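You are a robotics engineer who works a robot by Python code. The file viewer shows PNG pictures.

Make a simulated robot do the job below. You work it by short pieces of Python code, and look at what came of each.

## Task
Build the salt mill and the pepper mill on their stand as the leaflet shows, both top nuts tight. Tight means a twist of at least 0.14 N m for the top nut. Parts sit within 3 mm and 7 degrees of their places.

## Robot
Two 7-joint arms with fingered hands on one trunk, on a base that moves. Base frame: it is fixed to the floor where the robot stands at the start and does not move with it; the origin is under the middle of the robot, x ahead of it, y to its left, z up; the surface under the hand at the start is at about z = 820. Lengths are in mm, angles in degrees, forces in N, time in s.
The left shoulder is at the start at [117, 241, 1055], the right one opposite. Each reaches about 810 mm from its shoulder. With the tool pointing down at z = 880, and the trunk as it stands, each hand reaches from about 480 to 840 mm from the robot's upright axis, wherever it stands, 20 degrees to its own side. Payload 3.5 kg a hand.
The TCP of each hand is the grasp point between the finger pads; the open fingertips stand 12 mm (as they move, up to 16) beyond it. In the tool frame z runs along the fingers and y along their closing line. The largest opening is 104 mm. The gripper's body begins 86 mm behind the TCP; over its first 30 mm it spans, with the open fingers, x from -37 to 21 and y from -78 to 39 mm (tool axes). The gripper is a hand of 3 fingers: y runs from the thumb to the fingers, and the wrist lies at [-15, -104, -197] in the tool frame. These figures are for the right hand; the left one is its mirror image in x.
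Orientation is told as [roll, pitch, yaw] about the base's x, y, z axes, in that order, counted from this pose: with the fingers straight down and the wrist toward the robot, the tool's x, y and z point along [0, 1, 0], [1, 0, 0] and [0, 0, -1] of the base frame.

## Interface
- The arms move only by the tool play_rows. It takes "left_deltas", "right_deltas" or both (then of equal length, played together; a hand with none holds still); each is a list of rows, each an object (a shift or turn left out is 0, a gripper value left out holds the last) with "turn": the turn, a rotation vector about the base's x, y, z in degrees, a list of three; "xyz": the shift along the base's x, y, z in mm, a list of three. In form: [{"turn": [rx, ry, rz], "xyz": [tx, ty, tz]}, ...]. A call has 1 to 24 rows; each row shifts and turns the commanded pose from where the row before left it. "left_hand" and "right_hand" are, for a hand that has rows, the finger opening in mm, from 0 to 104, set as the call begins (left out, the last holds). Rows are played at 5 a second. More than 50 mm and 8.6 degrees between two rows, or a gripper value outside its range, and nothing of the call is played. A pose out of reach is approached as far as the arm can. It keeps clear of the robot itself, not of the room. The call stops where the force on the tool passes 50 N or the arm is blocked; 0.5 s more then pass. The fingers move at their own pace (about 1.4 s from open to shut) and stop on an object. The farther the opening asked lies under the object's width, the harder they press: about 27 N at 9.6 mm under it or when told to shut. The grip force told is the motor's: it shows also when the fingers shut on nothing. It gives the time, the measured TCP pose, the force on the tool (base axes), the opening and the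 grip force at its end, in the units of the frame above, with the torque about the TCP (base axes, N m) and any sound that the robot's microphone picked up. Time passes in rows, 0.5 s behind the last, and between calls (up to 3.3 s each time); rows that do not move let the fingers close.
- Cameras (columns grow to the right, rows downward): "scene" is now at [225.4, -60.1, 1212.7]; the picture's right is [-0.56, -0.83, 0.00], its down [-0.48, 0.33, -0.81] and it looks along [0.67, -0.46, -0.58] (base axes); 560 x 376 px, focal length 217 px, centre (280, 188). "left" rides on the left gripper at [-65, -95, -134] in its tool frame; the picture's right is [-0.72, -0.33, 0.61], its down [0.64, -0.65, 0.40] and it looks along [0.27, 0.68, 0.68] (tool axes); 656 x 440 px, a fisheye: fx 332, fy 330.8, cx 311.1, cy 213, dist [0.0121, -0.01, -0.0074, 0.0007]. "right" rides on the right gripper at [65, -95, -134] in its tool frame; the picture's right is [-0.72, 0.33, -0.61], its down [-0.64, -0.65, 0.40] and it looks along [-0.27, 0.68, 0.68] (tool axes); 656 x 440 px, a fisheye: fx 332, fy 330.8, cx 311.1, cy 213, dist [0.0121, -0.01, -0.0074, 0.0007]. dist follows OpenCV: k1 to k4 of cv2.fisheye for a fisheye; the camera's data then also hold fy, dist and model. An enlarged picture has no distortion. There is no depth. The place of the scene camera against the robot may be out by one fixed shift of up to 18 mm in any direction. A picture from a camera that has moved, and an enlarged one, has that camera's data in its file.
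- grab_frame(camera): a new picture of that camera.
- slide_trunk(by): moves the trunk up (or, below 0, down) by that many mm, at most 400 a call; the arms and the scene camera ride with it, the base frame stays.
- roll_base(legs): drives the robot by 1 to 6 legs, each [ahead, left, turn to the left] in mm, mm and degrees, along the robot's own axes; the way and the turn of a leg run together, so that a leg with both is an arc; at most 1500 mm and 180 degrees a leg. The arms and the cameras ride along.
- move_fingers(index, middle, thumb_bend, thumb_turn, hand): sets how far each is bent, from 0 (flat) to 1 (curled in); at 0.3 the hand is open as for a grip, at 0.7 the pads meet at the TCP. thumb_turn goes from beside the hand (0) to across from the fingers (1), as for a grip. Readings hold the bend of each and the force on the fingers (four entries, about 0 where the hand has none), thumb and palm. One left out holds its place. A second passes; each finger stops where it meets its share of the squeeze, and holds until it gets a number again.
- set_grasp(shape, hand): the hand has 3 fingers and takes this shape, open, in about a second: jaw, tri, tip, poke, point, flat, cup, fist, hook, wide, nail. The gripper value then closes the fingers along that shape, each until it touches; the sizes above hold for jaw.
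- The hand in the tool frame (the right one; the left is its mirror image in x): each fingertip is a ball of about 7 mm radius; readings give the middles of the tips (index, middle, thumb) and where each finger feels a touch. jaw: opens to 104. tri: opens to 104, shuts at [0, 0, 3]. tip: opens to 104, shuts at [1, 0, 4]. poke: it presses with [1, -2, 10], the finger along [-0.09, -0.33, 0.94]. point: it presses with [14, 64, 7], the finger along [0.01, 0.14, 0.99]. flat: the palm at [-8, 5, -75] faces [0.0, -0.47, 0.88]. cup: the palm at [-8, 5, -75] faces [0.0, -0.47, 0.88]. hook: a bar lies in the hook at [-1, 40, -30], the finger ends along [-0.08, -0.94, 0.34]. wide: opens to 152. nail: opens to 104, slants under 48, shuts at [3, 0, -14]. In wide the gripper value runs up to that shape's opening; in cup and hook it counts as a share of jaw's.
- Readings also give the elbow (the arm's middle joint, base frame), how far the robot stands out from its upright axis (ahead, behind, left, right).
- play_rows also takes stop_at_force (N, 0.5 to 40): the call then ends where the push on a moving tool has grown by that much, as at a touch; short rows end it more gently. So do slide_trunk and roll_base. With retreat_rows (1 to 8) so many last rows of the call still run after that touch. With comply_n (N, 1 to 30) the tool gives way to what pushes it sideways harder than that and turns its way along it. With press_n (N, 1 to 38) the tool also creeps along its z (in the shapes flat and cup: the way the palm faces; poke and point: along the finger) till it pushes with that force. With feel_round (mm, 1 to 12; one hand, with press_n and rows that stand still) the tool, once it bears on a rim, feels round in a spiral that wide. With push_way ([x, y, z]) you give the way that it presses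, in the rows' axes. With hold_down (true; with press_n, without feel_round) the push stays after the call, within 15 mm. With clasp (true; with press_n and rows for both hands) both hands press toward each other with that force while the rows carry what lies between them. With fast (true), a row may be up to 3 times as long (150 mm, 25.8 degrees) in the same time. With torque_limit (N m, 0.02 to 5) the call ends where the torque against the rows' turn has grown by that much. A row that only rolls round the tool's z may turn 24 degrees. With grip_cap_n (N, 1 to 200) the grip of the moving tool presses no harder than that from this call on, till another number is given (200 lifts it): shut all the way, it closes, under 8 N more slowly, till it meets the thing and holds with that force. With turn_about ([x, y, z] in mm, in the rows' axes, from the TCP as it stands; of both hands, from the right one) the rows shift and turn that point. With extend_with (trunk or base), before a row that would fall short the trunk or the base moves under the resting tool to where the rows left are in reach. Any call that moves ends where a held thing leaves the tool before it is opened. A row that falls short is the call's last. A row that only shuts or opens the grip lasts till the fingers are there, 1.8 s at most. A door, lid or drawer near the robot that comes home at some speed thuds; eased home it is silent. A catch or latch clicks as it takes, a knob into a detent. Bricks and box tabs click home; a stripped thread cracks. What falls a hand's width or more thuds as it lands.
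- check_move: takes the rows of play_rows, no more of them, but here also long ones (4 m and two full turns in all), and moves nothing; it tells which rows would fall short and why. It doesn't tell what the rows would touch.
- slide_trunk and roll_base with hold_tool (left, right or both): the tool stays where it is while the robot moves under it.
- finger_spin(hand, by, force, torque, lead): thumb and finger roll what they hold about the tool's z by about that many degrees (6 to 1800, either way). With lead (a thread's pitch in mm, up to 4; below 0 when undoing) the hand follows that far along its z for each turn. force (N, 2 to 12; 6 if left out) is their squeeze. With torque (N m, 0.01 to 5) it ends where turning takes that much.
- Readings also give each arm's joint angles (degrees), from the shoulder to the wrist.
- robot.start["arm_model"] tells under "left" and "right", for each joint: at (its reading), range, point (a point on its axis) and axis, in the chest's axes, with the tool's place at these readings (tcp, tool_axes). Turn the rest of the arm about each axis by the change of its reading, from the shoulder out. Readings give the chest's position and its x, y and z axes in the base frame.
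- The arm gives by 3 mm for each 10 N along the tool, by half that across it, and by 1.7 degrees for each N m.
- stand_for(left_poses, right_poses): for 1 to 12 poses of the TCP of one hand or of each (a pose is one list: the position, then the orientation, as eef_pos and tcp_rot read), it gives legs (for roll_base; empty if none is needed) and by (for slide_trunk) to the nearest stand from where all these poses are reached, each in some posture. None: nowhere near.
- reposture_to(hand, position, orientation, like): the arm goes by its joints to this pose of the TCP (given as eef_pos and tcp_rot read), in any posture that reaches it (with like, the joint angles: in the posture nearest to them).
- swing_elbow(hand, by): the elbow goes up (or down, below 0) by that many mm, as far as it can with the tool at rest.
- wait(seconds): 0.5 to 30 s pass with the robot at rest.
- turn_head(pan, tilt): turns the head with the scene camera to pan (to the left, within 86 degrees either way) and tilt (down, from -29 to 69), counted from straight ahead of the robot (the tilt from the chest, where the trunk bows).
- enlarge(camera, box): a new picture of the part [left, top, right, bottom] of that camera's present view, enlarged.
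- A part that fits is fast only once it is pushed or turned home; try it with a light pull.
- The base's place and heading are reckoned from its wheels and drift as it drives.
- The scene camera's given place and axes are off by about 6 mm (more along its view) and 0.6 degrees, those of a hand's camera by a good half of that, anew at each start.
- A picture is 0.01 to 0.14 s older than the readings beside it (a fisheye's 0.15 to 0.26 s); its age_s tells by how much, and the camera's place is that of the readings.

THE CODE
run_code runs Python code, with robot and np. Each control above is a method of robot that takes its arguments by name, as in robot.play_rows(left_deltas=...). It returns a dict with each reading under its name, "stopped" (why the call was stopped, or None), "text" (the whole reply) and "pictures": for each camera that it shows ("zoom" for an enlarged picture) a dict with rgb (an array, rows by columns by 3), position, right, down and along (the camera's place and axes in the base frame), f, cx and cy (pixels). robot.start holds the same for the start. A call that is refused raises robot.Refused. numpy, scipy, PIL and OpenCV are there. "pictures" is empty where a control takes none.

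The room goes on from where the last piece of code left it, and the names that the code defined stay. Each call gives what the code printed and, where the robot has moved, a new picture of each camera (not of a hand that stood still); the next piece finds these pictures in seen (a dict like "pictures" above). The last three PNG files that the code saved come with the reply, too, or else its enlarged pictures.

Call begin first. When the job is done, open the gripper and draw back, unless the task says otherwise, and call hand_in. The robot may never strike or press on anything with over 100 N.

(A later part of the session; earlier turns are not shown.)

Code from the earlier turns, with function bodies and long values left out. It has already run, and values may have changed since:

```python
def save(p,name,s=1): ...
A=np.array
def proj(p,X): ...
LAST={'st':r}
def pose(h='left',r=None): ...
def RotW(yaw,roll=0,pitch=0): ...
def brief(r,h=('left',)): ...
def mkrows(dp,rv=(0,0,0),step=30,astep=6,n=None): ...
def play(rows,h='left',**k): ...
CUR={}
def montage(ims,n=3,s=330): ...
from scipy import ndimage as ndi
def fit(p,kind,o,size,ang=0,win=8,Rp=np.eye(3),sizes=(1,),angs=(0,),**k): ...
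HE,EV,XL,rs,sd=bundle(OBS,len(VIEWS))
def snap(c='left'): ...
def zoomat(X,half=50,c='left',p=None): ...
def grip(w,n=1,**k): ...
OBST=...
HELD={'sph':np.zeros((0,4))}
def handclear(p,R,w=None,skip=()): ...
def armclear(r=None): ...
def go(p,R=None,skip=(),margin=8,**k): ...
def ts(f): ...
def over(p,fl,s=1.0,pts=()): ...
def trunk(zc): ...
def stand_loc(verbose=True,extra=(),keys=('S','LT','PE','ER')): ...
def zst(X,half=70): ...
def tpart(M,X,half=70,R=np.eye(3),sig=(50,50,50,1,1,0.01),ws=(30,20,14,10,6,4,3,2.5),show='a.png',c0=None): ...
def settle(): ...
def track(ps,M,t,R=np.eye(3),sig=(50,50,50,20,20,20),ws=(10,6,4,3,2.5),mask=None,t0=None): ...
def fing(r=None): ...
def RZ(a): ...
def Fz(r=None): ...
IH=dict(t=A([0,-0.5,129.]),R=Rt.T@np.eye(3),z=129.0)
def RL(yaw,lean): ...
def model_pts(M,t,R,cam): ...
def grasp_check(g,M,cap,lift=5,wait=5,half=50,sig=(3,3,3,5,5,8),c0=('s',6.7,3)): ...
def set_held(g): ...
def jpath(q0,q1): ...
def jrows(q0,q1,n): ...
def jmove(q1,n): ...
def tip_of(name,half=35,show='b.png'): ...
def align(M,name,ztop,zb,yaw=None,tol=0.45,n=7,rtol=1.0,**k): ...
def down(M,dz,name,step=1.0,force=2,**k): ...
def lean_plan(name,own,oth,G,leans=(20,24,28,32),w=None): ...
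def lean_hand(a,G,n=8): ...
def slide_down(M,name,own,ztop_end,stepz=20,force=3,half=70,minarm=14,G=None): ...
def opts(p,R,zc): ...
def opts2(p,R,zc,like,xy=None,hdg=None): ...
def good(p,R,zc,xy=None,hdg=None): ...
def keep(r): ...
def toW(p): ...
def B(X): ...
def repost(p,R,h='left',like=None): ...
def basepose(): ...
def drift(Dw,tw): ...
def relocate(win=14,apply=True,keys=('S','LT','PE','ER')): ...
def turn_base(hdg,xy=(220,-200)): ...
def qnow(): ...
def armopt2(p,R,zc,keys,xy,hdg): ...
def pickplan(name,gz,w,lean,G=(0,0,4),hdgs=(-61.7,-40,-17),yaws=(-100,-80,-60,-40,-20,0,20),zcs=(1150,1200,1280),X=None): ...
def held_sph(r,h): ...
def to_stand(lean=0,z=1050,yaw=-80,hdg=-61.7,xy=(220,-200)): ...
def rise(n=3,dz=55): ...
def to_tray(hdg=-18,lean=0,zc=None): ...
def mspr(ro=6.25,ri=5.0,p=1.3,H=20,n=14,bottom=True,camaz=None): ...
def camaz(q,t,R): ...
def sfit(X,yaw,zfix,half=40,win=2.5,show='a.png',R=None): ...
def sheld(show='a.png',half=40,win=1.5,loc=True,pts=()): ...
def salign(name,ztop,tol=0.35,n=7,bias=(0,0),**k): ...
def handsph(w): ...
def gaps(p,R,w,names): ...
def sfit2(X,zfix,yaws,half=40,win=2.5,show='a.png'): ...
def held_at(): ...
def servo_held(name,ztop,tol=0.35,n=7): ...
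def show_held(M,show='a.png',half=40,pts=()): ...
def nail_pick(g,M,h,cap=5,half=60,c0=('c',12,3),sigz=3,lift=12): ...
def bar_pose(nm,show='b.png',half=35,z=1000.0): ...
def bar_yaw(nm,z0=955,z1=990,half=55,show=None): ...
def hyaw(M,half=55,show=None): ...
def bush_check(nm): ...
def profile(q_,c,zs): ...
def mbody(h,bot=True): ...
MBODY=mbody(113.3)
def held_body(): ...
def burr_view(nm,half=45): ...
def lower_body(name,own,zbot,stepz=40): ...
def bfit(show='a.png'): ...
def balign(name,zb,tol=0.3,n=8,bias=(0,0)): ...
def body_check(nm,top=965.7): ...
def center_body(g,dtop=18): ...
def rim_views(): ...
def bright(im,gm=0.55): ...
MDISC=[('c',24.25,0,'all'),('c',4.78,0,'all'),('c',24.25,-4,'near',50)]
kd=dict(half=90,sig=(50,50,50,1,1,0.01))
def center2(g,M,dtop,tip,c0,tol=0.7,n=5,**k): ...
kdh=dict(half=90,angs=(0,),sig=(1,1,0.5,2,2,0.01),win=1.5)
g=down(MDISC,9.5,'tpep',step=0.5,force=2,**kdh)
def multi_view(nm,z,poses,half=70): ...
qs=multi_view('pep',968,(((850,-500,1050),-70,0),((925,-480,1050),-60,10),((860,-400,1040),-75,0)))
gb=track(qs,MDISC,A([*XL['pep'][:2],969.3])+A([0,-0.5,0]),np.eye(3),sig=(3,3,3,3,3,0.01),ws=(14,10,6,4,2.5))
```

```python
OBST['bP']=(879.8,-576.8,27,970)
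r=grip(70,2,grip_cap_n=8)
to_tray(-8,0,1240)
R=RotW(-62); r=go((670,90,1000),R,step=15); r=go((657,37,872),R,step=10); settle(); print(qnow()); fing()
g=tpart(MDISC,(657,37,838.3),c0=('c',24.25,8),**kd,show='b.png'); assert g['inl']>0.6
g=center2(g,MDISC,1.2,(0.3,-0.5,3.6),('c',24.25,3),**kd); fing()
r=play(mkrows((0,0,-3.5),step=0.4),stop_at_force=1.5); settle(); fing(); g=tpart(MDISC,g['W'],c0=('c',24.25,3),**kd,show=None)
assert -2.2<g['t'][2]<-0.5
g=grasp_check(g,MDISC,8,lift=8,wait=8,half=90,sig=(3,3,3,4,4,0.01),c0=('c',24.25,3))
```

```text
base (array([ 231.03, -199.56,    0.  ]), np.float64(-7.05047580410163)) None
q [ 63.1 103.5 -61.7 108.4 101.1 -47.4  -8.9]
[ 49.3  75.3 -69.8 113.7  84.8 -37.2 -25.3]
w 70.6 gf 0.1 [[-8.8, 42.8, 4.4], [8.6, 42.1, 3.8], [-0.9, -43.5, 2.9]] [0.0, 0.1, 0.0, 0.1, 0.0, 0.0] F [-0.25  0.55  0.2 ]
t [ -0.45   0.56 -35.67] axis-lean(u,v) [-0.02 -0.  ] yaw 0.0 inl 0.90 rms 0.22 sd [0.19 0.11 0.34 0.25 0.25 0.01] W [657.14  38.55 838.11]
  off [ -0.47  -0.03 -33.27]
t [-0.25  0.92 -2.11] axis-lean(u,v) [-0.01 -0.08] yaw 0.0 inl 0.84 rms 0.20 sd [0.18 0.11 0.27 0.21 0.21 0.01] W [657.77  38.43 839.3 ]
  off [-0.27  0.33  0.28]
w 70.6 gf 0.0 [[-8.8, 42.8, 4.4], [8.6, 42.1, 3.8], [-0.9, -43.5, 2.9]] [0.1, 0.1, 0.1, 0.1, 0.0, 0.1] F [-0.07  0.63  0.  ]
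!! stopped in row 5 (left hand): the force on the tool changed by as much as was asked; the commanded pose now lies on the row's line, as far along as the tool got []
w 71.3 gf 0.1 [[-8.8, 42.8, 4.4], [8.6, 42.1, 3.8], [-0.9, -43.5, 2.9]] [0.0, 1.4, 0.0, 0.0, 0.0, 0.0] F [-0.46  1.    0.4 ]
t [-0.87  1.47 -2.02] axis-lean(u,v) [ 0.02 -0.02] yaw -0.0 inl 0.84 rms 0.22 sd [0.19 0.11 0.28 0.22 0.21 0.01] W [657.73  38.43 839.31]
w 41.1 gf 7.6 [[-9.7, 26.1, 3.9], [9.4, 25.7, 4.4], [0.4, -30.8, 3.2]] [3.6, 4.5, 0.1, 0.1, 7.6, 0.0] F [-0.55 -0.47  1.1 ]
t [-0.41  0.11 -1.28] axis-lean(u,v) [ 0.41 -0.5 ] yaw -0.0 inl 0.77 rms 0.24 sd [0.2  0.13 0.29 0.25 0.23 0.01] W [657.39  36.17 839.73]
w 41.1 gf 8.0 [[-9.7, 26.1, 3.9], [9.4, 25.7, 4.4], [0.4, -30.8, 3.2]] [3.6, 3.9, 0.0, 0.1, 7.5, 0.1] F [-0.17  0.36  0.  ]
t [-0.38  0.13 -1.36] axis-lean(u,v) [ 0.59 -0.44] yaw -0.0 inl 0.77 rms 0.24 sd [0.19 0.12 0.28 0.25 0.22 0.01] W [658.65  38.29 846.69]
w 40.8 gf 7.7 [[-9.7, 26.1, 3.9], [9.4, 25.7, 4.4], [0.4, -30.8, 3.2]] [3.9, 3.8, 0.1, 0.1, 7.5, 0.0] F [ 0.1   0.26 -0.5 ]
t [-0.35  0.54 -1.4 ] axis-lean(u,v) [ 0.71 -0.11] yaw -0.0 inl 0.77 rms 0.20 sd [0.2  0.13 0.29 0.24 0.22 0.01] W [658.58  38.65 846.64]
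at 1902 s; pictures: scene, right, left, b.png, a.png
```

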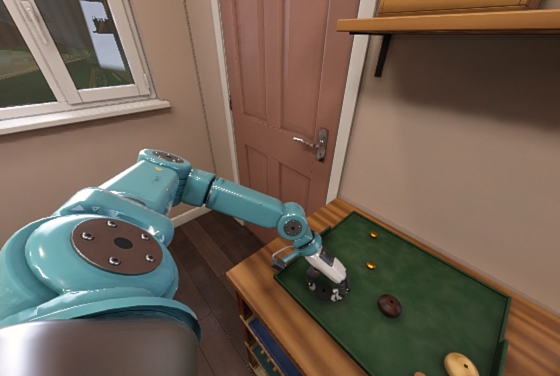

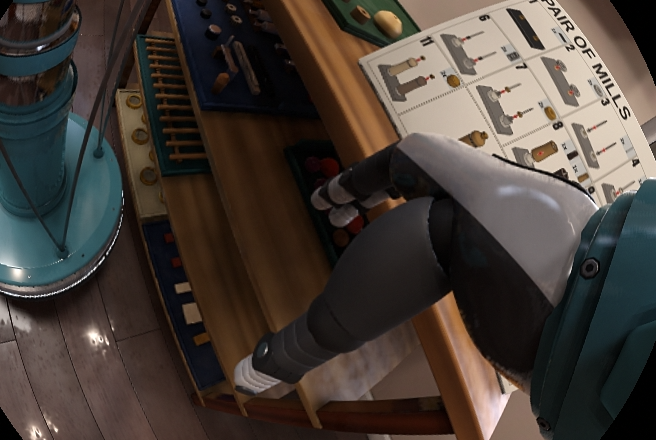

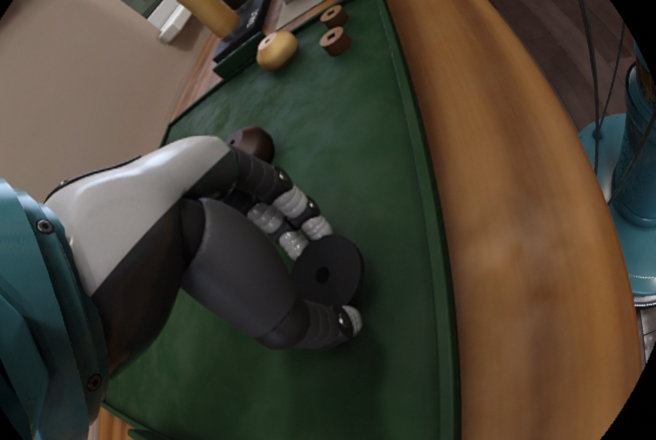

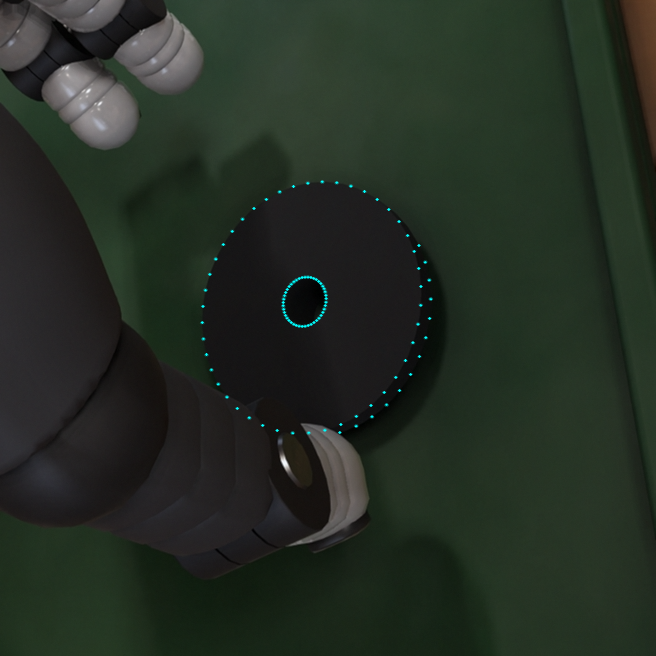

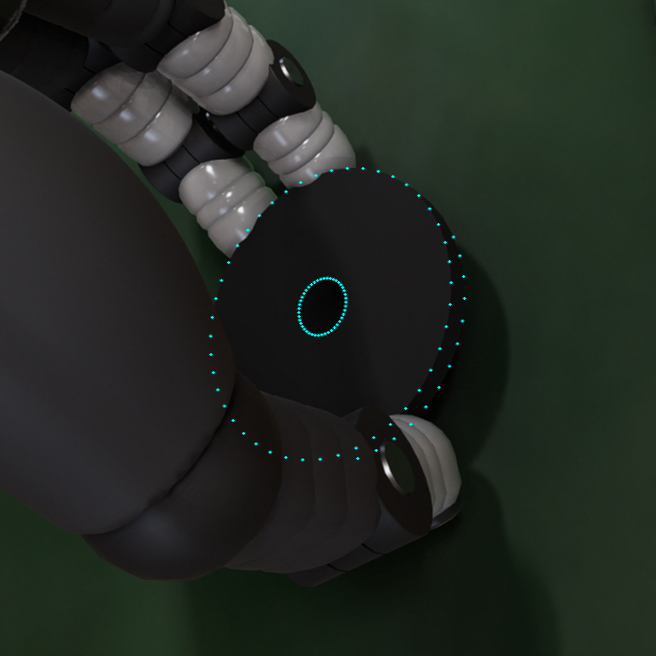

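```python
def to_tray(hdg=-18,lean=0,zc=None):
    go((850,-320,1048),RL(-75,lean),step=20)
    if zc: trunk(zc)
    turn_base(hdg,(210,-200)); print('q',qnow())
set_held(g); OBST.pop('disc1'); HELD['sph']=A([[*(IH['t']+A([18*np.cos(a),18*np.sin(a),4])),7] for a in np.arange(0,6.28,0.785)])
r=go(pose()[0]+A([0,0,40]),step=8,margin=0)
to_stand(0)
r=go((865,-390,1050),RL(-82,0),step=18); r=trunk(1190)
R=RotW(-82); r=go(A([*XL['salt'][:2],1046])-R@IH['t'],R,step=12,margin=5); print(qnow(),armclear(),handclear(A([*XL['salt'][:2],972]),R,w=64,skip=('shS','bS')))
g=align(MDISC,'salt',1029.5,10,n=7,rtol=1.8,tol=0.7,**kdh)
g=down(MDISC,15,'salt',**kdh,show=None)
assert not LAST['st']['stopped'] and abs(Fz()[2])<1.8
g=align(MDISC,'salt',g['t'][2],10,n=6,rtol=2.2,tol=0.4,**kdh,show='b.png')
g=down(MDISC,14,'salt',**kdh,show=None)
if g['t'][2]<1002 and abs(Fz()[2])<1.8:
    g=down(MDISC,g['t'][2]-978,'salt',step=1.5,**kdh,show=None); print(armclear())
    XL['msalt']=XL['tsalt']*0.7+XL['salt']*0.3
    g=align(MDISC,'msalt',977.5,10,n=7,rtol=1.8,tol=0.4,**kdh); print(armclear())
```

```text
q [ 66.9 112.9 -69.4 111.5 113.5 -46.  -26.1]
base (array([ 220.31, -197.73,    0.  ]), np.float64(-61.75047580410164)) None
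relocate ['S', 'LT', 'PE', 'ER'] seen-true [-0.38 -1.49  0.  ] fix [-0.59 -0.39  0.18]
loc ['S', 'LT', 'PE', 'ER'] dx [ 0.   -0.11  0.11 -0.02 -0.01 -0.02] maxres 0.11 TCP [ 832.82 -259.18 1051.12] [ -0.15  -0.26 -80.33]
w 40.9 gf 8.1 [[-9.2, 24.7, 4.2], [8.5, 26.4, 3.9], [-0.3, -31.1, 2.8]] [3.4, 4.6, 0.0, 0.0, 7.7, 0.1] F [-0.33  0.73 -0.1 ]
[ 76.7  71.7 -51.1  84.2  88.6 -71.4 -11.5] (np.float64(115.97482770472948), 'shelf') (np.float64(33.82648373230722), 'leaf')
  bottom err [ 1.17  0.14 17.63] rot [-0.11 -0.03 -0.  ] inl 0.75 F [-0.39 -0.84  0.1 ]
  bottom err [ 0.58  1.18 -1.95] rot [ 0.07 -0.06  0.  ] inl 0.75 F [ 0.04 -0.09  0.2 ]
  bottom err [0.53 0.41 0.62] rot [-0.04 -0.05  0.  ] inl 0.74 F [-0.23 -0.22 -0.8 ]
  top [   0.4    -0.63 1015.78] lean [0.01 0.  ] yaw -19.8 inl 0.75 F [-0.49  0.11 -1.4 ] in hand [ 0.88 -0.82  1.26]
  bottom err [ 0.34 -0.67  0.02] rot [-0.01  0.03 -0.  ] inl 0.74 F [-0.4   0.15 -0.7 ]
  bottom err [ 0.18  0.27 -0.16] rot [ 0.01 -0.11  0.  ] inl 0.73 F [ 1.51 -0.41  0.4 ]
  top [  -0.02    0.54 1002.23] lean [ 0.05 -0.08] yaw -19.8 inl 0.58 F [-0.17  0.14 -1.1 ] in hand [ 0.89 -0.9   1.27]
at 1933 s; pictures: scene, right, left, a.png, b.png
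```

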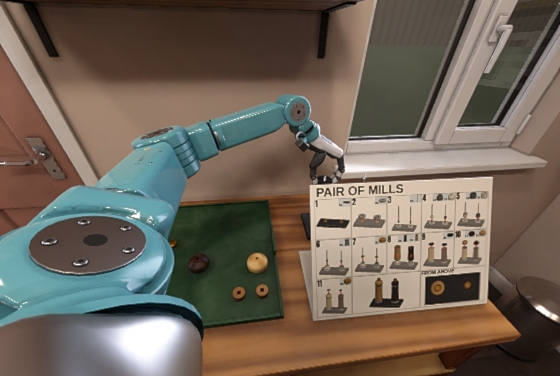

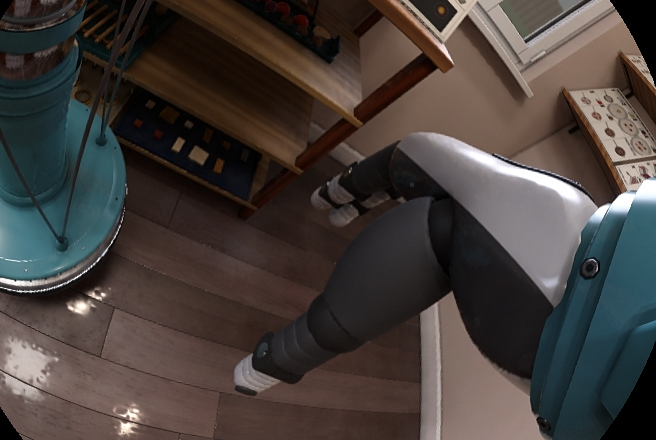

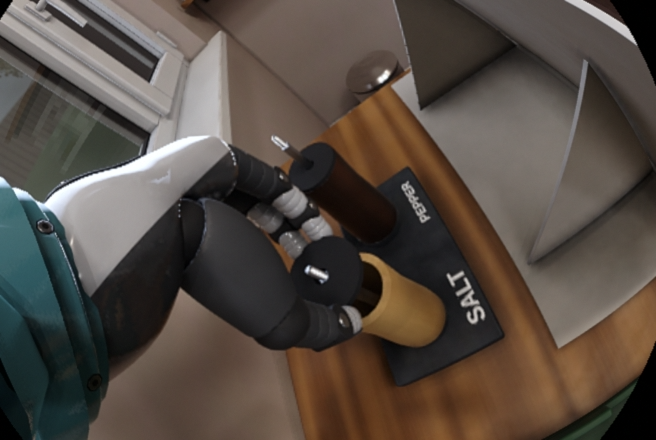

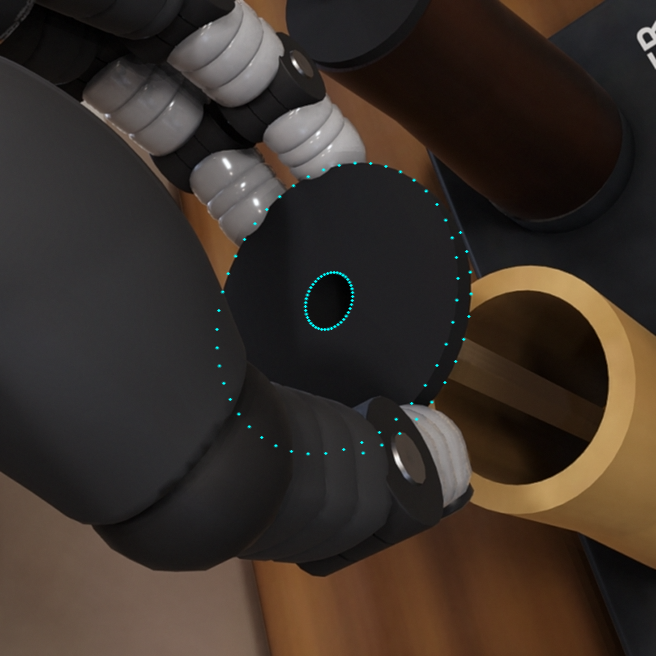

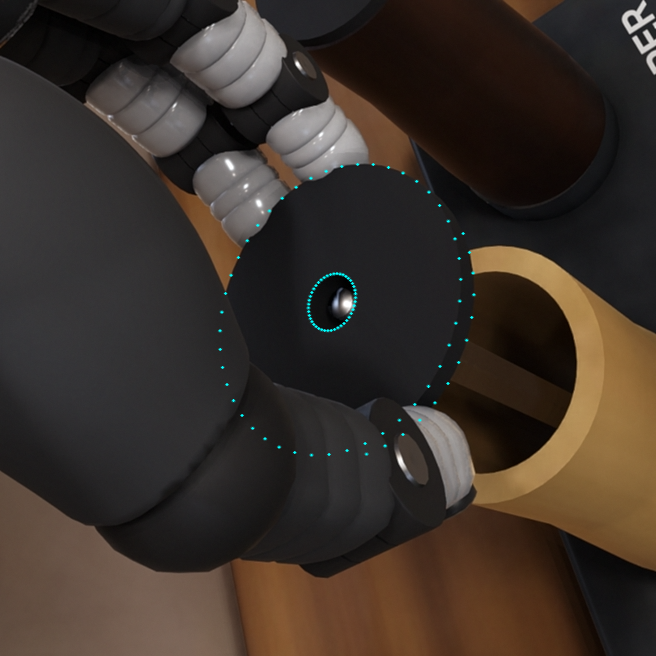

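```python
g=down(MDISC,g['t'][2]-978,'salt',step=1.5,**kdh,show=None); print(armclear())
XL['msalt']=XL['tsalt']*0.7+XL['salt']*0.3
g=align(MDISC,'msalt',977.5,10,n=7,rtol=1.8,tol=0.4,**kdh,show='b.png'); print(armclear())
g=down(MDISC,9.5,'tsalt',step=0.5,force=2,**kdh,show='c.png'); fing()
if g['t'][2]<973.5:
    r=grip(64,5); settle(); HELD['sph']=np.zeros((0,4)); fing()
    rise(2,38)
    qs=multi_view('salt',968,(((925,-400,1050),-60,10),((850,-380,1040),-70,0),((860,-330,1020),-50,0)))
    gb=track(qs,MDISC,A([*XL['salt'][:2],969.3])+A([0,-0.5,0]),np.eye(3),sig=(3,3,3,3,3,0.01),ws=(14,10,6,4,2.5)); print(ts(gb),gb['t']-A([*XL['salt'][:2],0]))
    save(montage([bright(over(q_,[gb]),0.8) for q_ in qs],3,440),'a.png')
```

```text
top [  0.15   0.3  977.38] lean [-0.65 -0.7 ] yaw -19.8 inl 0.58 F [ 0.34 -0.5  -0.6 ] in hand [ 1.07 -0.48  1.6 ]
(np.float64(108.88559836540767), 'leaf')
  bottom err [ 0.72  0.91 -0.2 ] rot [-0.39  0.33  0.  ] inl 0.58 F [ 0.43  0.75 -0.6 ]
  bottom err [ 0.76 -0.11 -0.44] rot [-0.42  0.29  0.  ] inl 0.58 F [-0.31 -0.03 -0.5 ]
  bottom err [-0.21 -0.04  0.98] rot [-0.43  0.33 -0.  ] inl 0.59 F [-0.03  0.31  0.6 ]
(np.float64(108.37233714146132), 'leaf')
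!! stopped in row 14 (left hand): the force on the tool changed by as much as was asked; the commanded pose now lies on the row's line, as far along as the tool got []
  top [  0.28   0.01 972.73] lean [-0.23 -0.23] yaw -19.8 inl 0.58 F [ 0.48 -0.33  1.4 ] in hand [ 1.25 -0.84  1.46]
w 39.9 gf 7.8 [[-9.8, 25.9, 3.7], [8.5, 25.3, 3.6], [-0.3, -31.1, 2.8]] [3.9, 4.9, 0.0, 0.0, 7.4, 0.0] F [ 0.48 -0.33  1.4 ]
w 62.8 gf 0.0 [[-9.3, 39.0, 3.2], [7.7, 39.2, 4.0], [0.1, -39.6, 2.6]] [0.0, 0.0, 0.1, 0.0, 0.1, 0.1] F [ 0.14  0.17 -1.6 ]
[ 876.11 -457.06 1013.4 ] [-0.15 -0.4   0.4 ] (np.float64(122.897887674699), 'leaf') [ 70.7  72.5 -50.8  85.8  88.2 -65.9 -11.6]
[ 876.77 -458.74 1049.5 ] [-0.31  0.19 -1.  ] (np.float64(114.01520156578295), 'shelf') [ 75.4  71.3 -48.9  84.6  87.9 -72.3 -11.2]
t [ 878.57 -456.62  968.82] axis-lean(u,v) [ 0.36 -0.65] yaw -0.0 inl 0.68 rms 0.41 sd [0.03 0.05 0.07 0.1  0.14 0.01] [ -0.2   -0.32 968.82]
at 1959 s; pictures: scene, left, b.png, c.png, a.png
```

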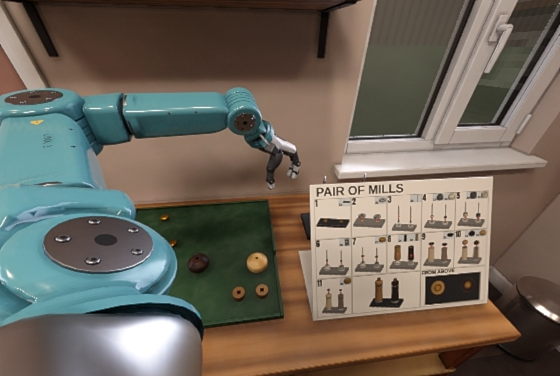

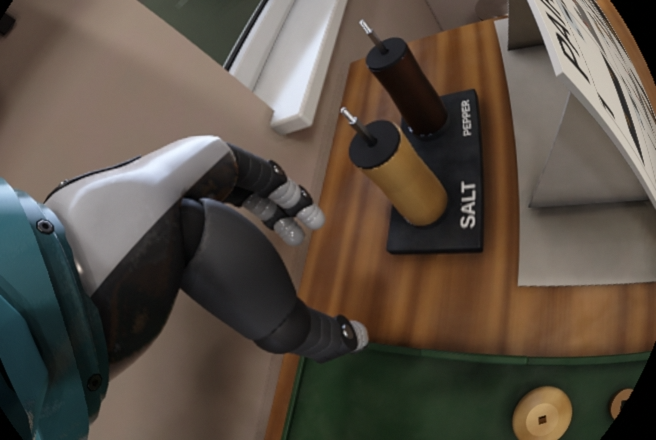

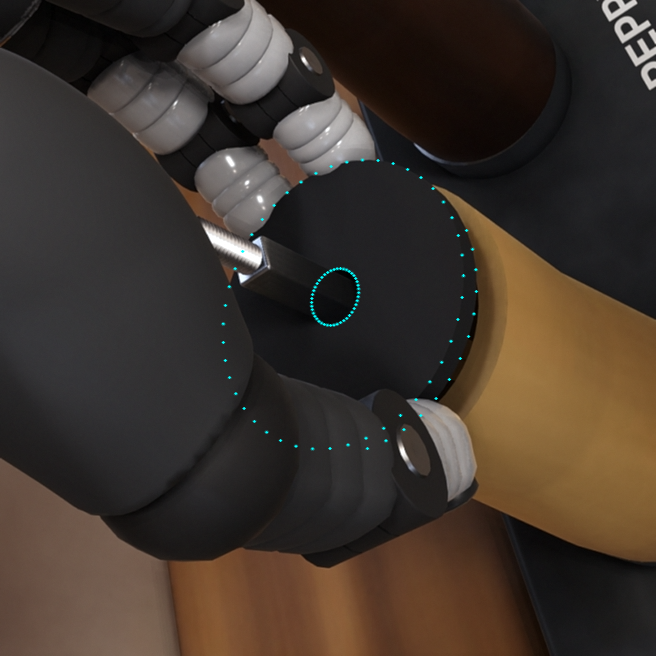

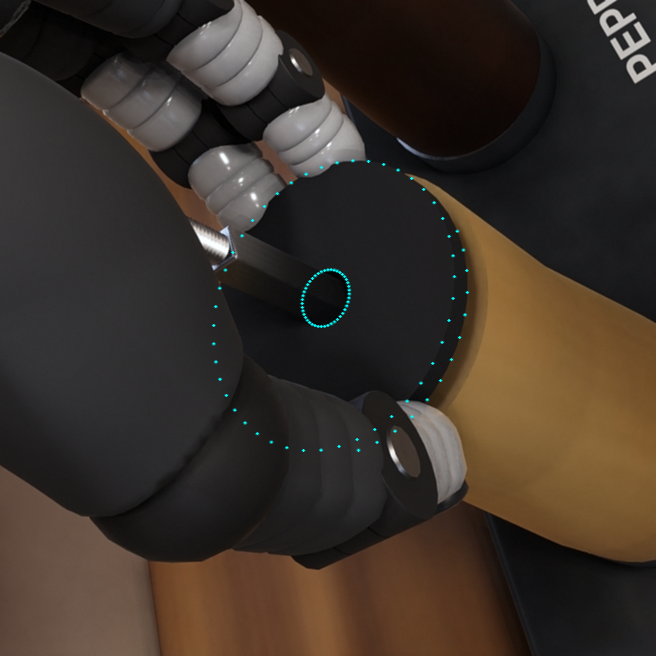

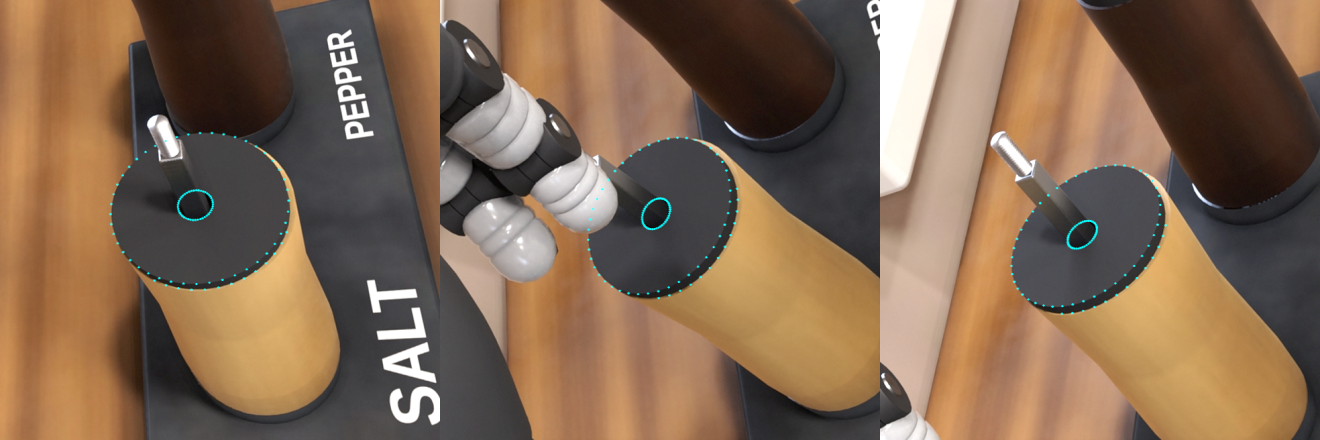

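```python
OBST['bS']=(878.5,-456.6,27,970)
r=grip(72,2,grip_cap_n=12)
to_tray(-22,0,1220)
r=go((770,20,1000),RL(-50,0),step=15); r=go((790,-20,880),RL(-60,-5),step=12); settle(); print(qnow())
snap(); qH1=zoomat((751,-97,845),70); qH2=zoomat((737,-251,845),55); pH=CUR['left']
r=go((800,-150,900),RL(-50,0),step=12); settle(); print(qnow())
snap(); qH3=zoomat((737,-251,845),90); qH4=zoomat((751,-97,845),70)
save(montage([qH1,qH2,qH3,qH4],2,600),'a.png')
```

```text
base (array([ 209.53, -198.94,    0.  ]), np.float64(-21.57487871805578)) None
q [ 67.  102.8 -60.5 107.8 101.2 -51.5  -8.6]
[ 54.3  77.2 -67.  101.5  85.4 -36.7 -20.5]
[ 61.9  58.2 -67.2 101.4  62.4 -50.2  14.8]
at 1974 s; pictures: scene, right, left, a.png
```

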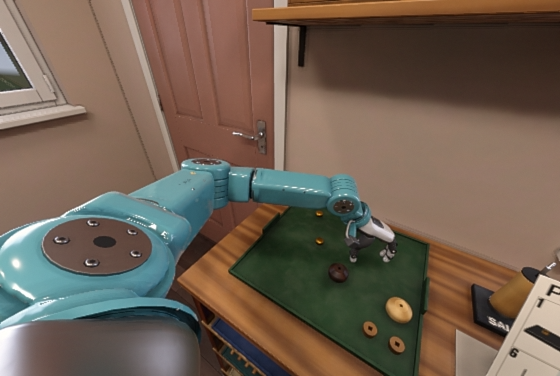

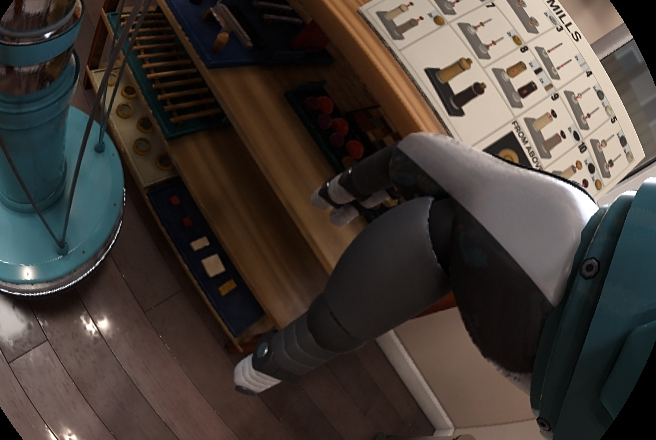

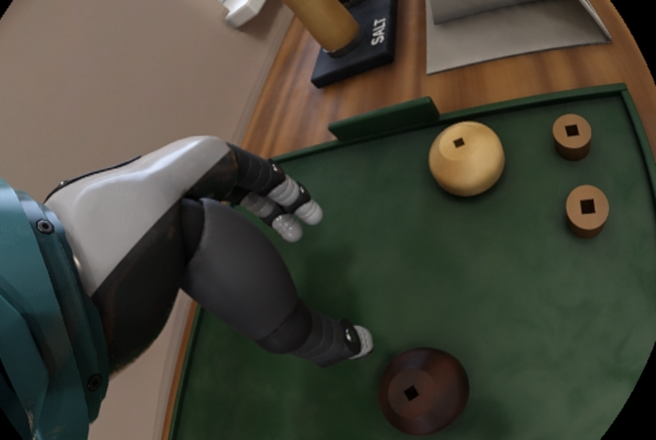

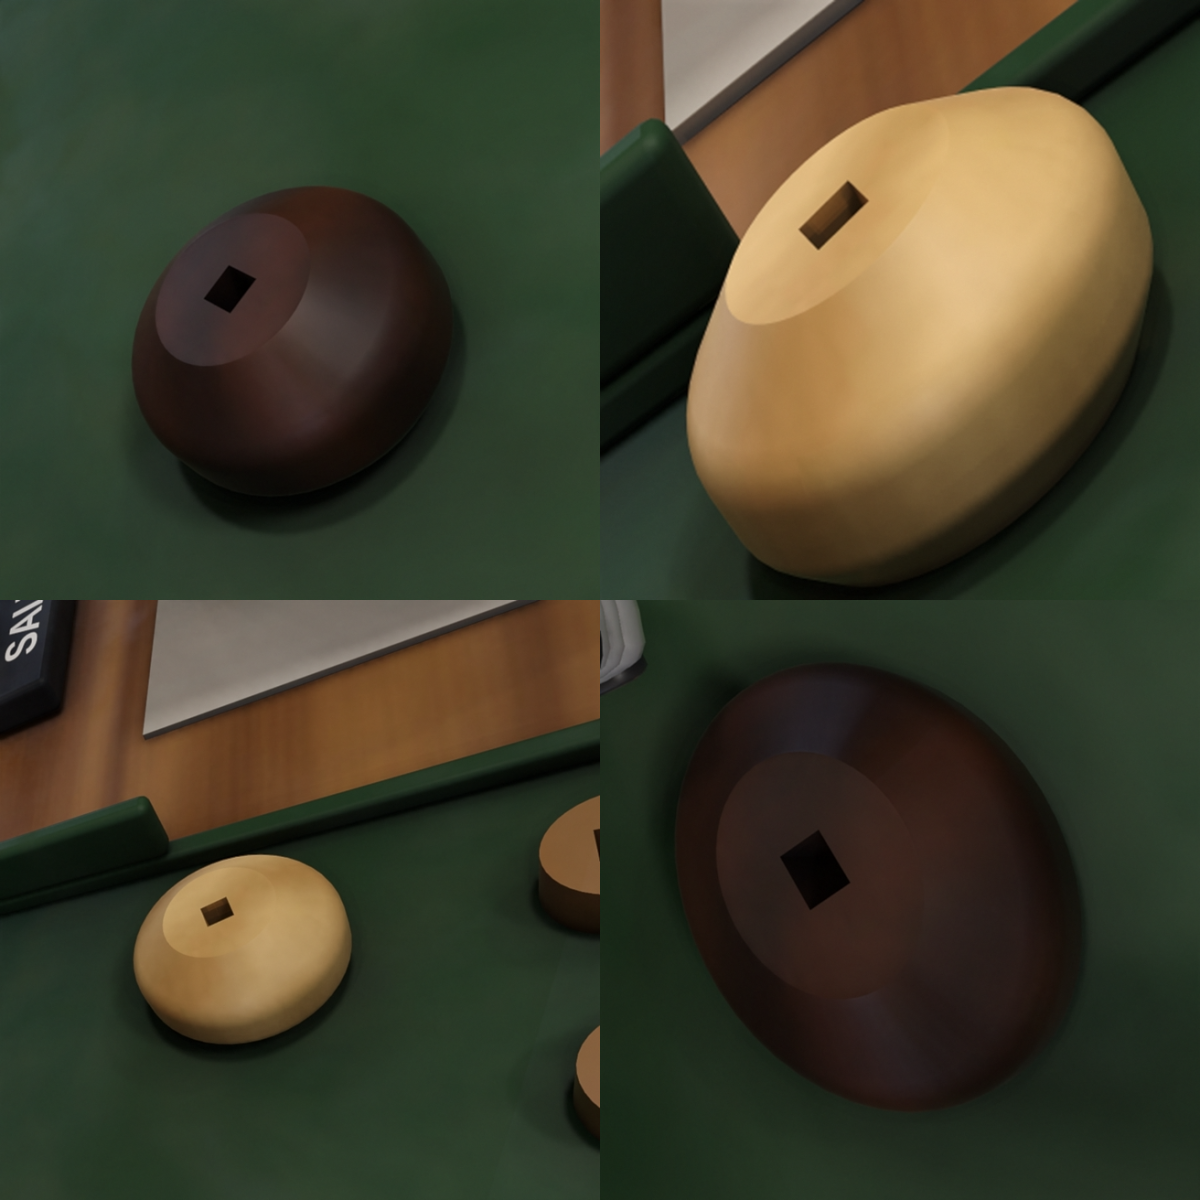

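```python
import inspect
print(MDISC); print(MBODY)
save(montage([qH1['rgb'],qH2['rgb'],qH3['rgb'],qH4['rgb']]),'a.png') if False else None
```

```text
[('c', 24.25, 0, 'all'), ('c', 4.78, 0, 'all'), ('c', 24.25, -4, 'near', 50)]
[('c', 25.0, 0, 'all'), ('c', 19.55, 0, 'all'), ('sil', 24.9, -4, 24.1, -40), ('sil', 24.4, -52, 26.8, -90), ('sil', 27, -95, 27, -112.3), ('c', 27, -113.3, 'near', 65)]
at 1974 s; pictures: none, as the robot has not moved
```

```python
for i,q in enumerate([qH1,qH2,qH3,qH4]): print(q['position'],q['along'],q['rgb'].shape,q['f'])
save(bright(qH1['rgb']),'a.png'); save(qH3['rgb'],'b.png'); save(CUR['left'],'c.png')
```

```text
[ 674.83   29.12 1013.03] [ 0.62 -0.43 -0.65] (656, 656, 3) 1327.6
[ 674.83   29.12 1013.03] [ 0.62 -0.43 -0.65] (656, 656, 3) 2447.2
[ 686.44 -115.79 1036.94] [ 0.64 -0.36 -0.68] (656, 656, 3) 822.1
[ 686.44 -115.79 1036.94] [ 0.64 -0.36 -0.68] (656, 656, 3) 1257.1
at 1974 s; pictures: a.png, b.png, c.png
```

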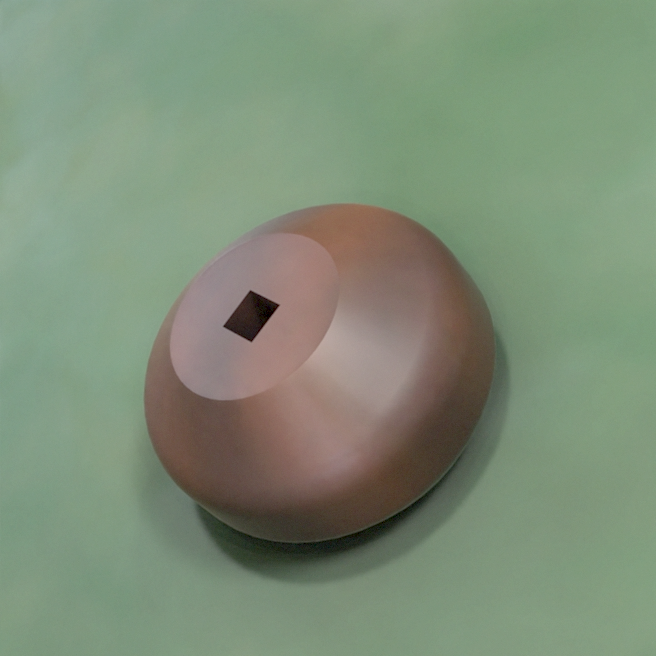

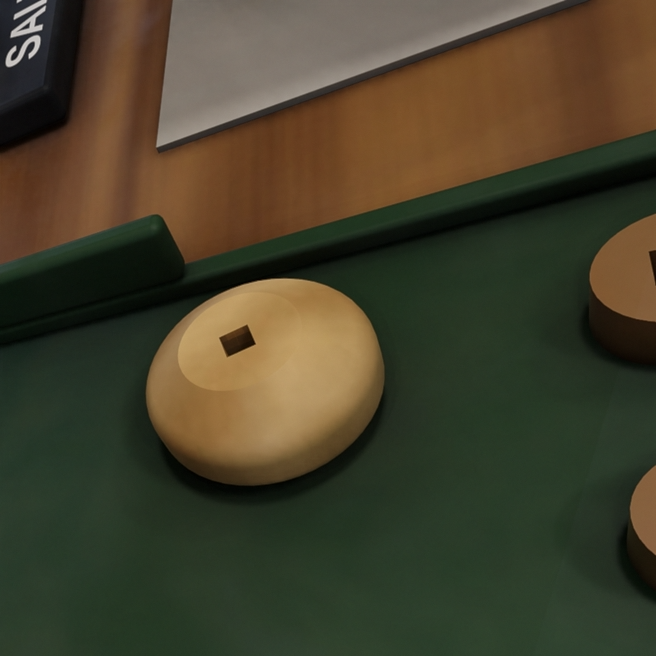

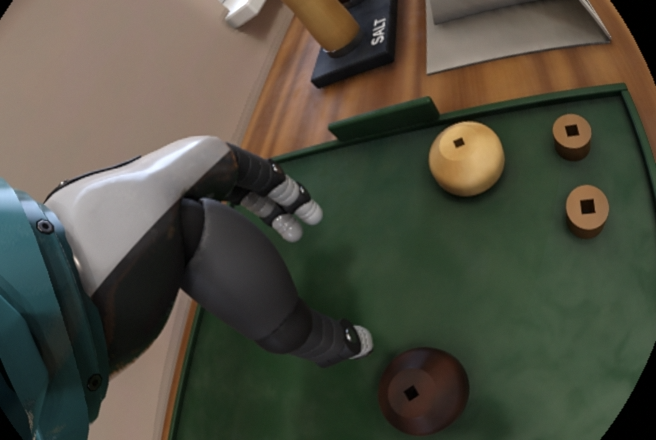

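```python
def envelope(q_,c,mask,zs):
    out=[];a=np.linspace(0,2*np.pi,240)
    for z in zs:
        best=0
        for r in np.arange(10,31,0.1):
            uv=np.floor(proj(q_,np.c_[c[0]+r*np.cos(a),c[1]+r*np.sin(a),z+0*a])).astype(int)
            if mask[np.clip(uv[:,1],0,mask.shape[0]-1),np.clip(uv[:,0],0,mask.shape[1]-1)].all(): best=r
            else: break
        out.append(best)
    return A(out)
zs=np.arange(0,-36,-2.)
for q_,X,yw in ((qH1,(751.2,-97.4,861),-47),(qH3,(736.6,-251.3,861),18.7)):
    f=fit(q_,'s',A(X),6.7,yw,win=3); f2=fit(q_,'c',f['c'],14,0,win=2)
    print(f['c'],f['size'],f['ang'] if 'ang' in f else f.keys(),f2['c'],f2['size'],f2['inl'])
    I=q_['rgb'].astype(int); m=ndi.gaussian_filter((I[...,0]-I[...,1]).astype(float),1)>-1
    lab,n=ndi.label(m); u,v=proj(q_,f['c']+A([0,0,-12])).astype(int); m=ndi.binary_fill_holes(lab==lab[v,u])
    print(dict(zip(zs,envelope(q_,f['c'],m,f['c'][2]+zs).round(1))))
```

```text
[749.89 -94.24 861.  ] 6.638293518196057 -46.68111924454243 [749.9  -94.26 861.  ] 13.968206697089464 0.90625
{np.float64(0.0): np.float64(14.6), np.float64(-2.0): np.float64(16.7), np.float64(-4.0): np.float64(18.8), np.float64(-6.0): np.float64(20.9), np.float64(-8.0): np.float64(22.9), np.float64(-10.0): np.float64(24.7), np.float64(-12.0): np.float64(26.0), np.float64(-14.0): np.float64(26.5), np.float64(-16.0): np.float64(26.6), np.float64(-18.0): np.float64(26.6), np.float64(-20.0): np.float64(26.5), np.float64(-22.0): np.float64(26.5), np.float64(-24.0): np.float64(26.3), np.float64(-26.0): np.float64(25.8), np.float64(-28.0): np.float64(24.5), np.float64(-30.0): np.float64(23.3), np.float64(-32.0): np.float64(21.9), np.float64(-34.0): np.float64(20.6)}
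[ 736.85 -249.4   861.  ] 6.601320181310468 18.488062700046704 [ 736.86 -249.37  861.  ] 13.975978850266095 0.78125
{np.float64(0.0): np.float64(16.8), np.float64(-2.0): np.float64(18.5), np.float64(-4.0): np.float64(20.4), np.float64(-6.0): np.float64(22.1), np.float64(-8.0): np.float64(23.9), np.float64(-10.0): np.float64(25.4), np.float64(-12.0): np.float64(26.4), np.float64(-14.0): np.float64(26.9), np.float64(-16.0): np.float64(27.1), np.float64(-18.0): np.float64(27.0), np.float64(-20.0): np.float64(27.0), np.float64(-22.0): np.float64(27.0), np.float64(-24.0): np.float64(26.9), np.float64(-26.0): np.float64(26.5), np.float64(-28.0): np.float64(25.4), np.float64(-30.0): np.float64(24.3), np.float64(-32.0): np.float64(23.1), np.float64(-34.0): np.float64(22.0)}
at 1974 s; pictures: none, as the robot has not moved
```

```python
from scipy.spatial import ConvexHull
_mp3=model_pts
def model_pts(M,t,R,cam):
    Ms=[m for m in M if m[0]!='rev']; Ps=[];Ts=[]
    if Ms: a,b=_mp3(Ms,t,R,cam); Ps.append(a);Ts.append(b)
    for m in M:
        if m[0]!='rev': continue
        c=R.T@(A(cam)-t); a=np.linspace(0,2*np.pi,120,endpoint=False)
        P=np.vstack([np.c_[r*np.cos(a),r*np.sin(a),z+0*a] for r,z in m[1]])
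        d=P.mean(0)-c; d/=np.linalg.norm(d); e1=np.cross(d,[0,0,1.]); e1/=np.linalg.norm(e1); e2=np.cross(d,e1)
        Q=P-c; uv=np.c_[Q@e1,Q@e2]/(Q@d)[:,None]; h=ConvexHull(uv).vertices; h=np.r_[h,h[0]]
        s=np.r_[0,np.cumsum(np.linalg.norm(np.diff(uv[h],axis=0),axis=1))]; ss=np.linspace(0,s[-1],m[2] if len(m)>2 else 70,endpoint=False)
        i=np.searchsorted(s,ss,side='right')-1; f=((ss-s[i])/(s[i+1]-s[i]))[:,None]; X=P[h[i]]*(1-f)+P[h[i+1]]*f; T=P[h[i+1]]-P[h[i]]
        Ps.append(X); Ts.append(T/np.linalg.norm(T,axis=1)[:,None])
    return np.vstack(Ps),np.vstack(Ts)
PROF=[(14,0),(24.5,-10),(26,-12),(26.6,-15),(26.6,-22),(26.2,-25),(25.7,-26),(21.5,-32)]
MHEAD=[('s',6.65,0),('c',14,0,'all'),('rev',PROF)]
MHTOP=[('s',6.65,0),('c',14,0,'all')]
Rg=RL(-40,0); TIPC=A([0.3,-0.5,3.6])
pg=A([750.5,-96,842])-Rg@TIPC
print(good(pg,Rg,1220), good(pg+A([0,0,60]),Rg,1220), handclear(pg,Rg,skip=('headD',)))
go((800,-150,925),step=12); go(pg+A([0,0,65]),Rg,step=15); settle(); print(qnow(),armclear())
g=tpart(MHEAD,(750.5,-96,861),half=80,R=RZ(-47),c0=('s',6.65,6,(-3,0,3)))
```

```text
(30, array([ 11.,  30.,  -2., 114.,  36., -76.,  -4.])) (24, array([ 16.,  37.,  -3., 120.,  41., -83.,   4.])) (np.float64(87.33582286177135), 'headL')
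[ 55.3  71.5 -64.8 118.9  51.7 -51.3  35.5] (np.float64(209.94387403583465), 'headD')
t [ -1.35   4.07 -48.  ] axis-lean(u,v) [0.6 0.2] yaw -50.0 inl 0.75 rms 0.44 sd [0.14 0.04 0.23 0.18 0.16 0.01] W [749.82 -94.61 863.72]
at 1977 s; pictures: scene, left, a.png
```

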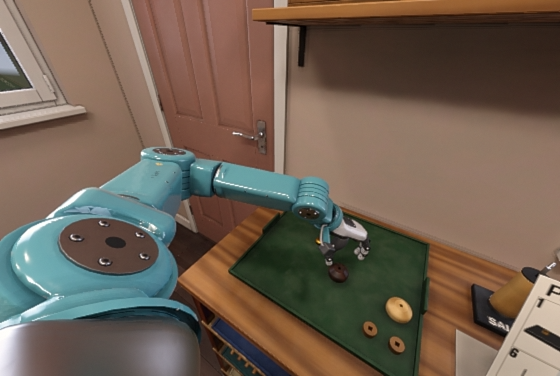

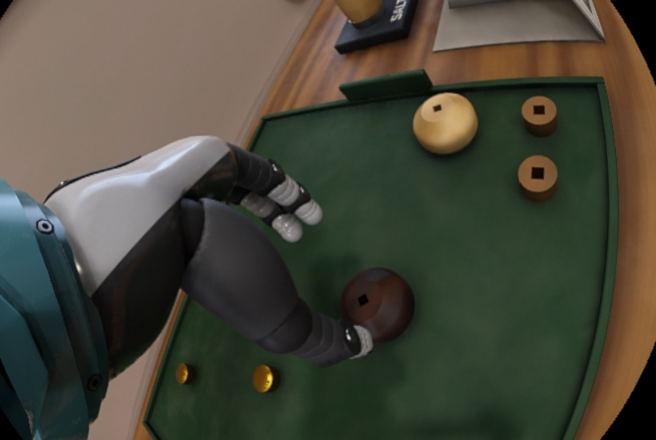

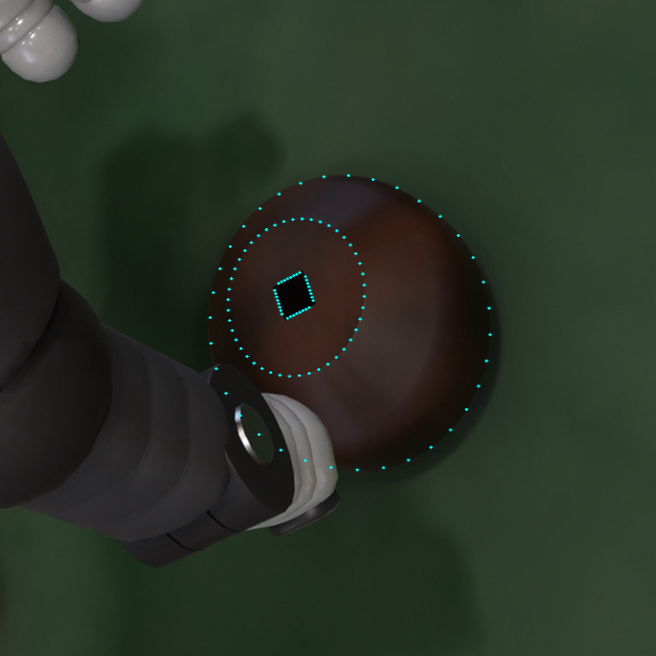

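```python
g=center2(g,MHEAD,19,TIPC,('s',6.65,3,(-3,0,3)),half=85,sig=(50,50,50,1,1,3))
print(pose()[0],Fz()); fing()
```

```text
off [ -1.16   3.53 -63.4 ]
t [-0.56 -0.97 13.62] axis-lean(u,v) [0.75 0.15] yaw -47.1 inl 0.71 rms 0.31 sd [0.11 0.03 0.13 0.16 0.12 0.89] W [751.04 -95.26 861.12]
  off [-0.37 -1.52 -1.77]
t [ 0.34 -0.46 14.42] axis-lean(u,v) [0.74 0.24] yaw -47.0 inl 0.72 rms 0.35 sd [0.12 0.03 0.14 0.17 0.13 0.9 ] W [750.82 -94.49 860.86]
  off [ 0.53 -1.   -0.98]
t [-0.3   0.75 15.53] axis-lean(u,v) [0.75 0.24] yaw -47.1 inl 0.71 rms 0.35 sd [0.13 0.03 0.15 0.18 0.13 0.92] W [751.2  -93.73 862.54]
  off [-0.11  0.21  0.14]
[750.39 -94.7  845.9 ] [ 0.52 -0.42 -0.8 ]
w 72.3 gf 0.0 [[-10.2, 43.6, 4.4], [8.4, 43.0, 3.8], [-0.3, -42.7, 3.2]] [0.0, 0.1, 0.1, 0.1, 0.1, 0.1] F [ 0.52 -0.42 -0.8 ]
at 1985 s; pictures: scene, left, a.png
```

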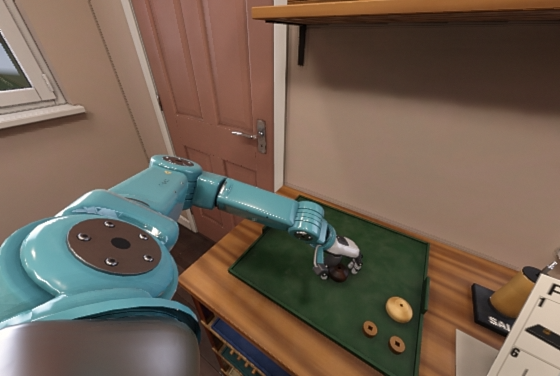

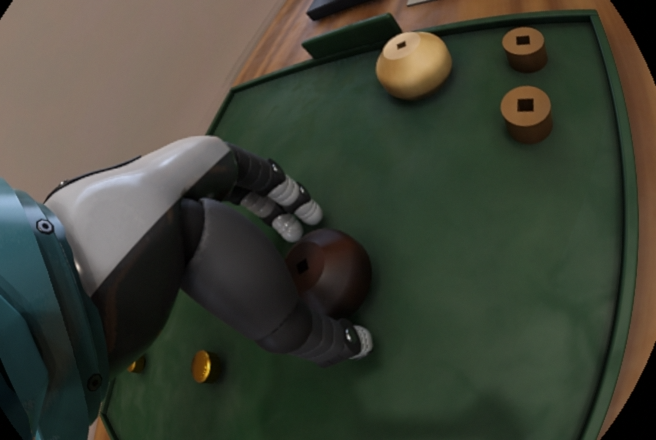

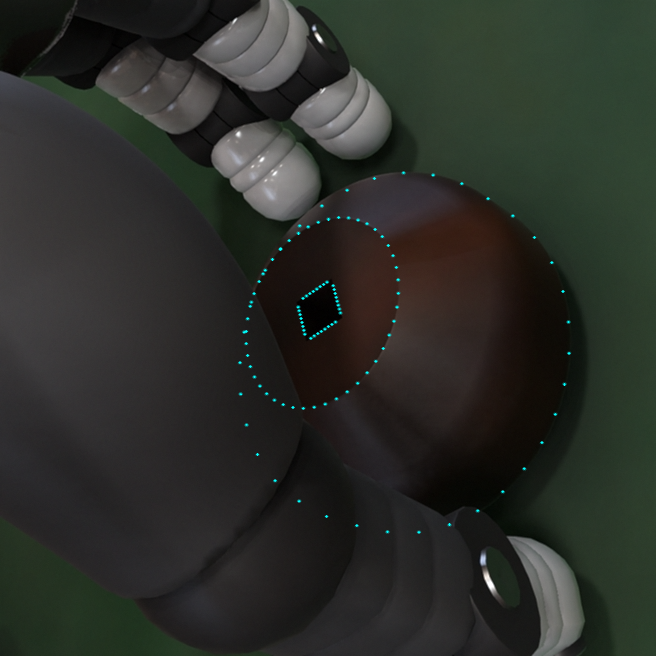

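```python
q=CUR['q']
for M in (MHEAD,MHTOP):
    g0=track(q,M,g['t'],g['R'],sig=(5,5,5,10,10,5),ws=(6,4,3,2.5)); print(ts(g0))
qHG=q; gHG=g
g=grasp_check(g,MHEAD,10,lift=5,wait=3,half=85,c0=('s',6.65,3,(-3,0,3)))
```

```text
t [-0.3   0.75 15.53] axis-lean(u,v) [0.79 0.26] yaw -47.2 inl 0.71 rms 0.35 sd [0.13 0.03 0.15 0.18 0.13 0.94]
t [ 0.37  0.67 14.83] axis-lean(u,v) [ 0.22 -0.01] yaw -46.9 inl 0.83 rms 0.27 sd [0.37 0.06 0.39 0.31 0.29 1.  ]
w 46.4 gf 9.8 [[-8.7, 28.6, 4.5], [9.2, 29.3, 4.3], [-0.7, -32.5, 3.4]] [3.7, 5.7, 0.1, 0.0, 9.7, 0.1] F [-0.2  -0.53 -0.2 ]
t [-0.98  1.91 15.64] axis-lean(u,v) [1.09 0.48] yaw -46.0 inl 0.69 rms 0.36 sd [0.14 0.04 0.16 0.18 0.13 0.96] W [750.54 -92.58 862.57]
w 46.1 gf 10.5 [[-8.7, 28.6, 4.5], [9.2, 29.3, 4.3], [1.1, -32.9, 2.8]] [3.7, 6.2, 0.0, 0.0, 10.0, 0.0] F [-0.59 -0.38  0.2 ]
t [-0.69  2.31 15.75] axis-lean(u,v) [1.31 0.4 ] yaw -46.7 inl 0.67 rms 0.32 sd [0.13 0.03 0.15 0.17 0.13 0.93] W [749.88 -93.93 866.79]
w 46.1 gf 9.9 [[-8.7, 28.6, 4.5], [9.2, 29.3, 4.3], [1.1, -32.9, 2.8]] [3.5, 6.2, 0.1, 0.0, 10.0, 0.0] F [-0.03  0.31 -0.8 ]
t [-0.75  2.34 15.82] axis-lean(u,v) [1.3  0.35] yaw -46.7 inl 0.70 rms 0.36 sd [0.14 0.03 0.16 0.18 0.13 0.94] W [749.79 -93.91 866.74]
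at 1992 s; pictures: scene, left, a.png
```

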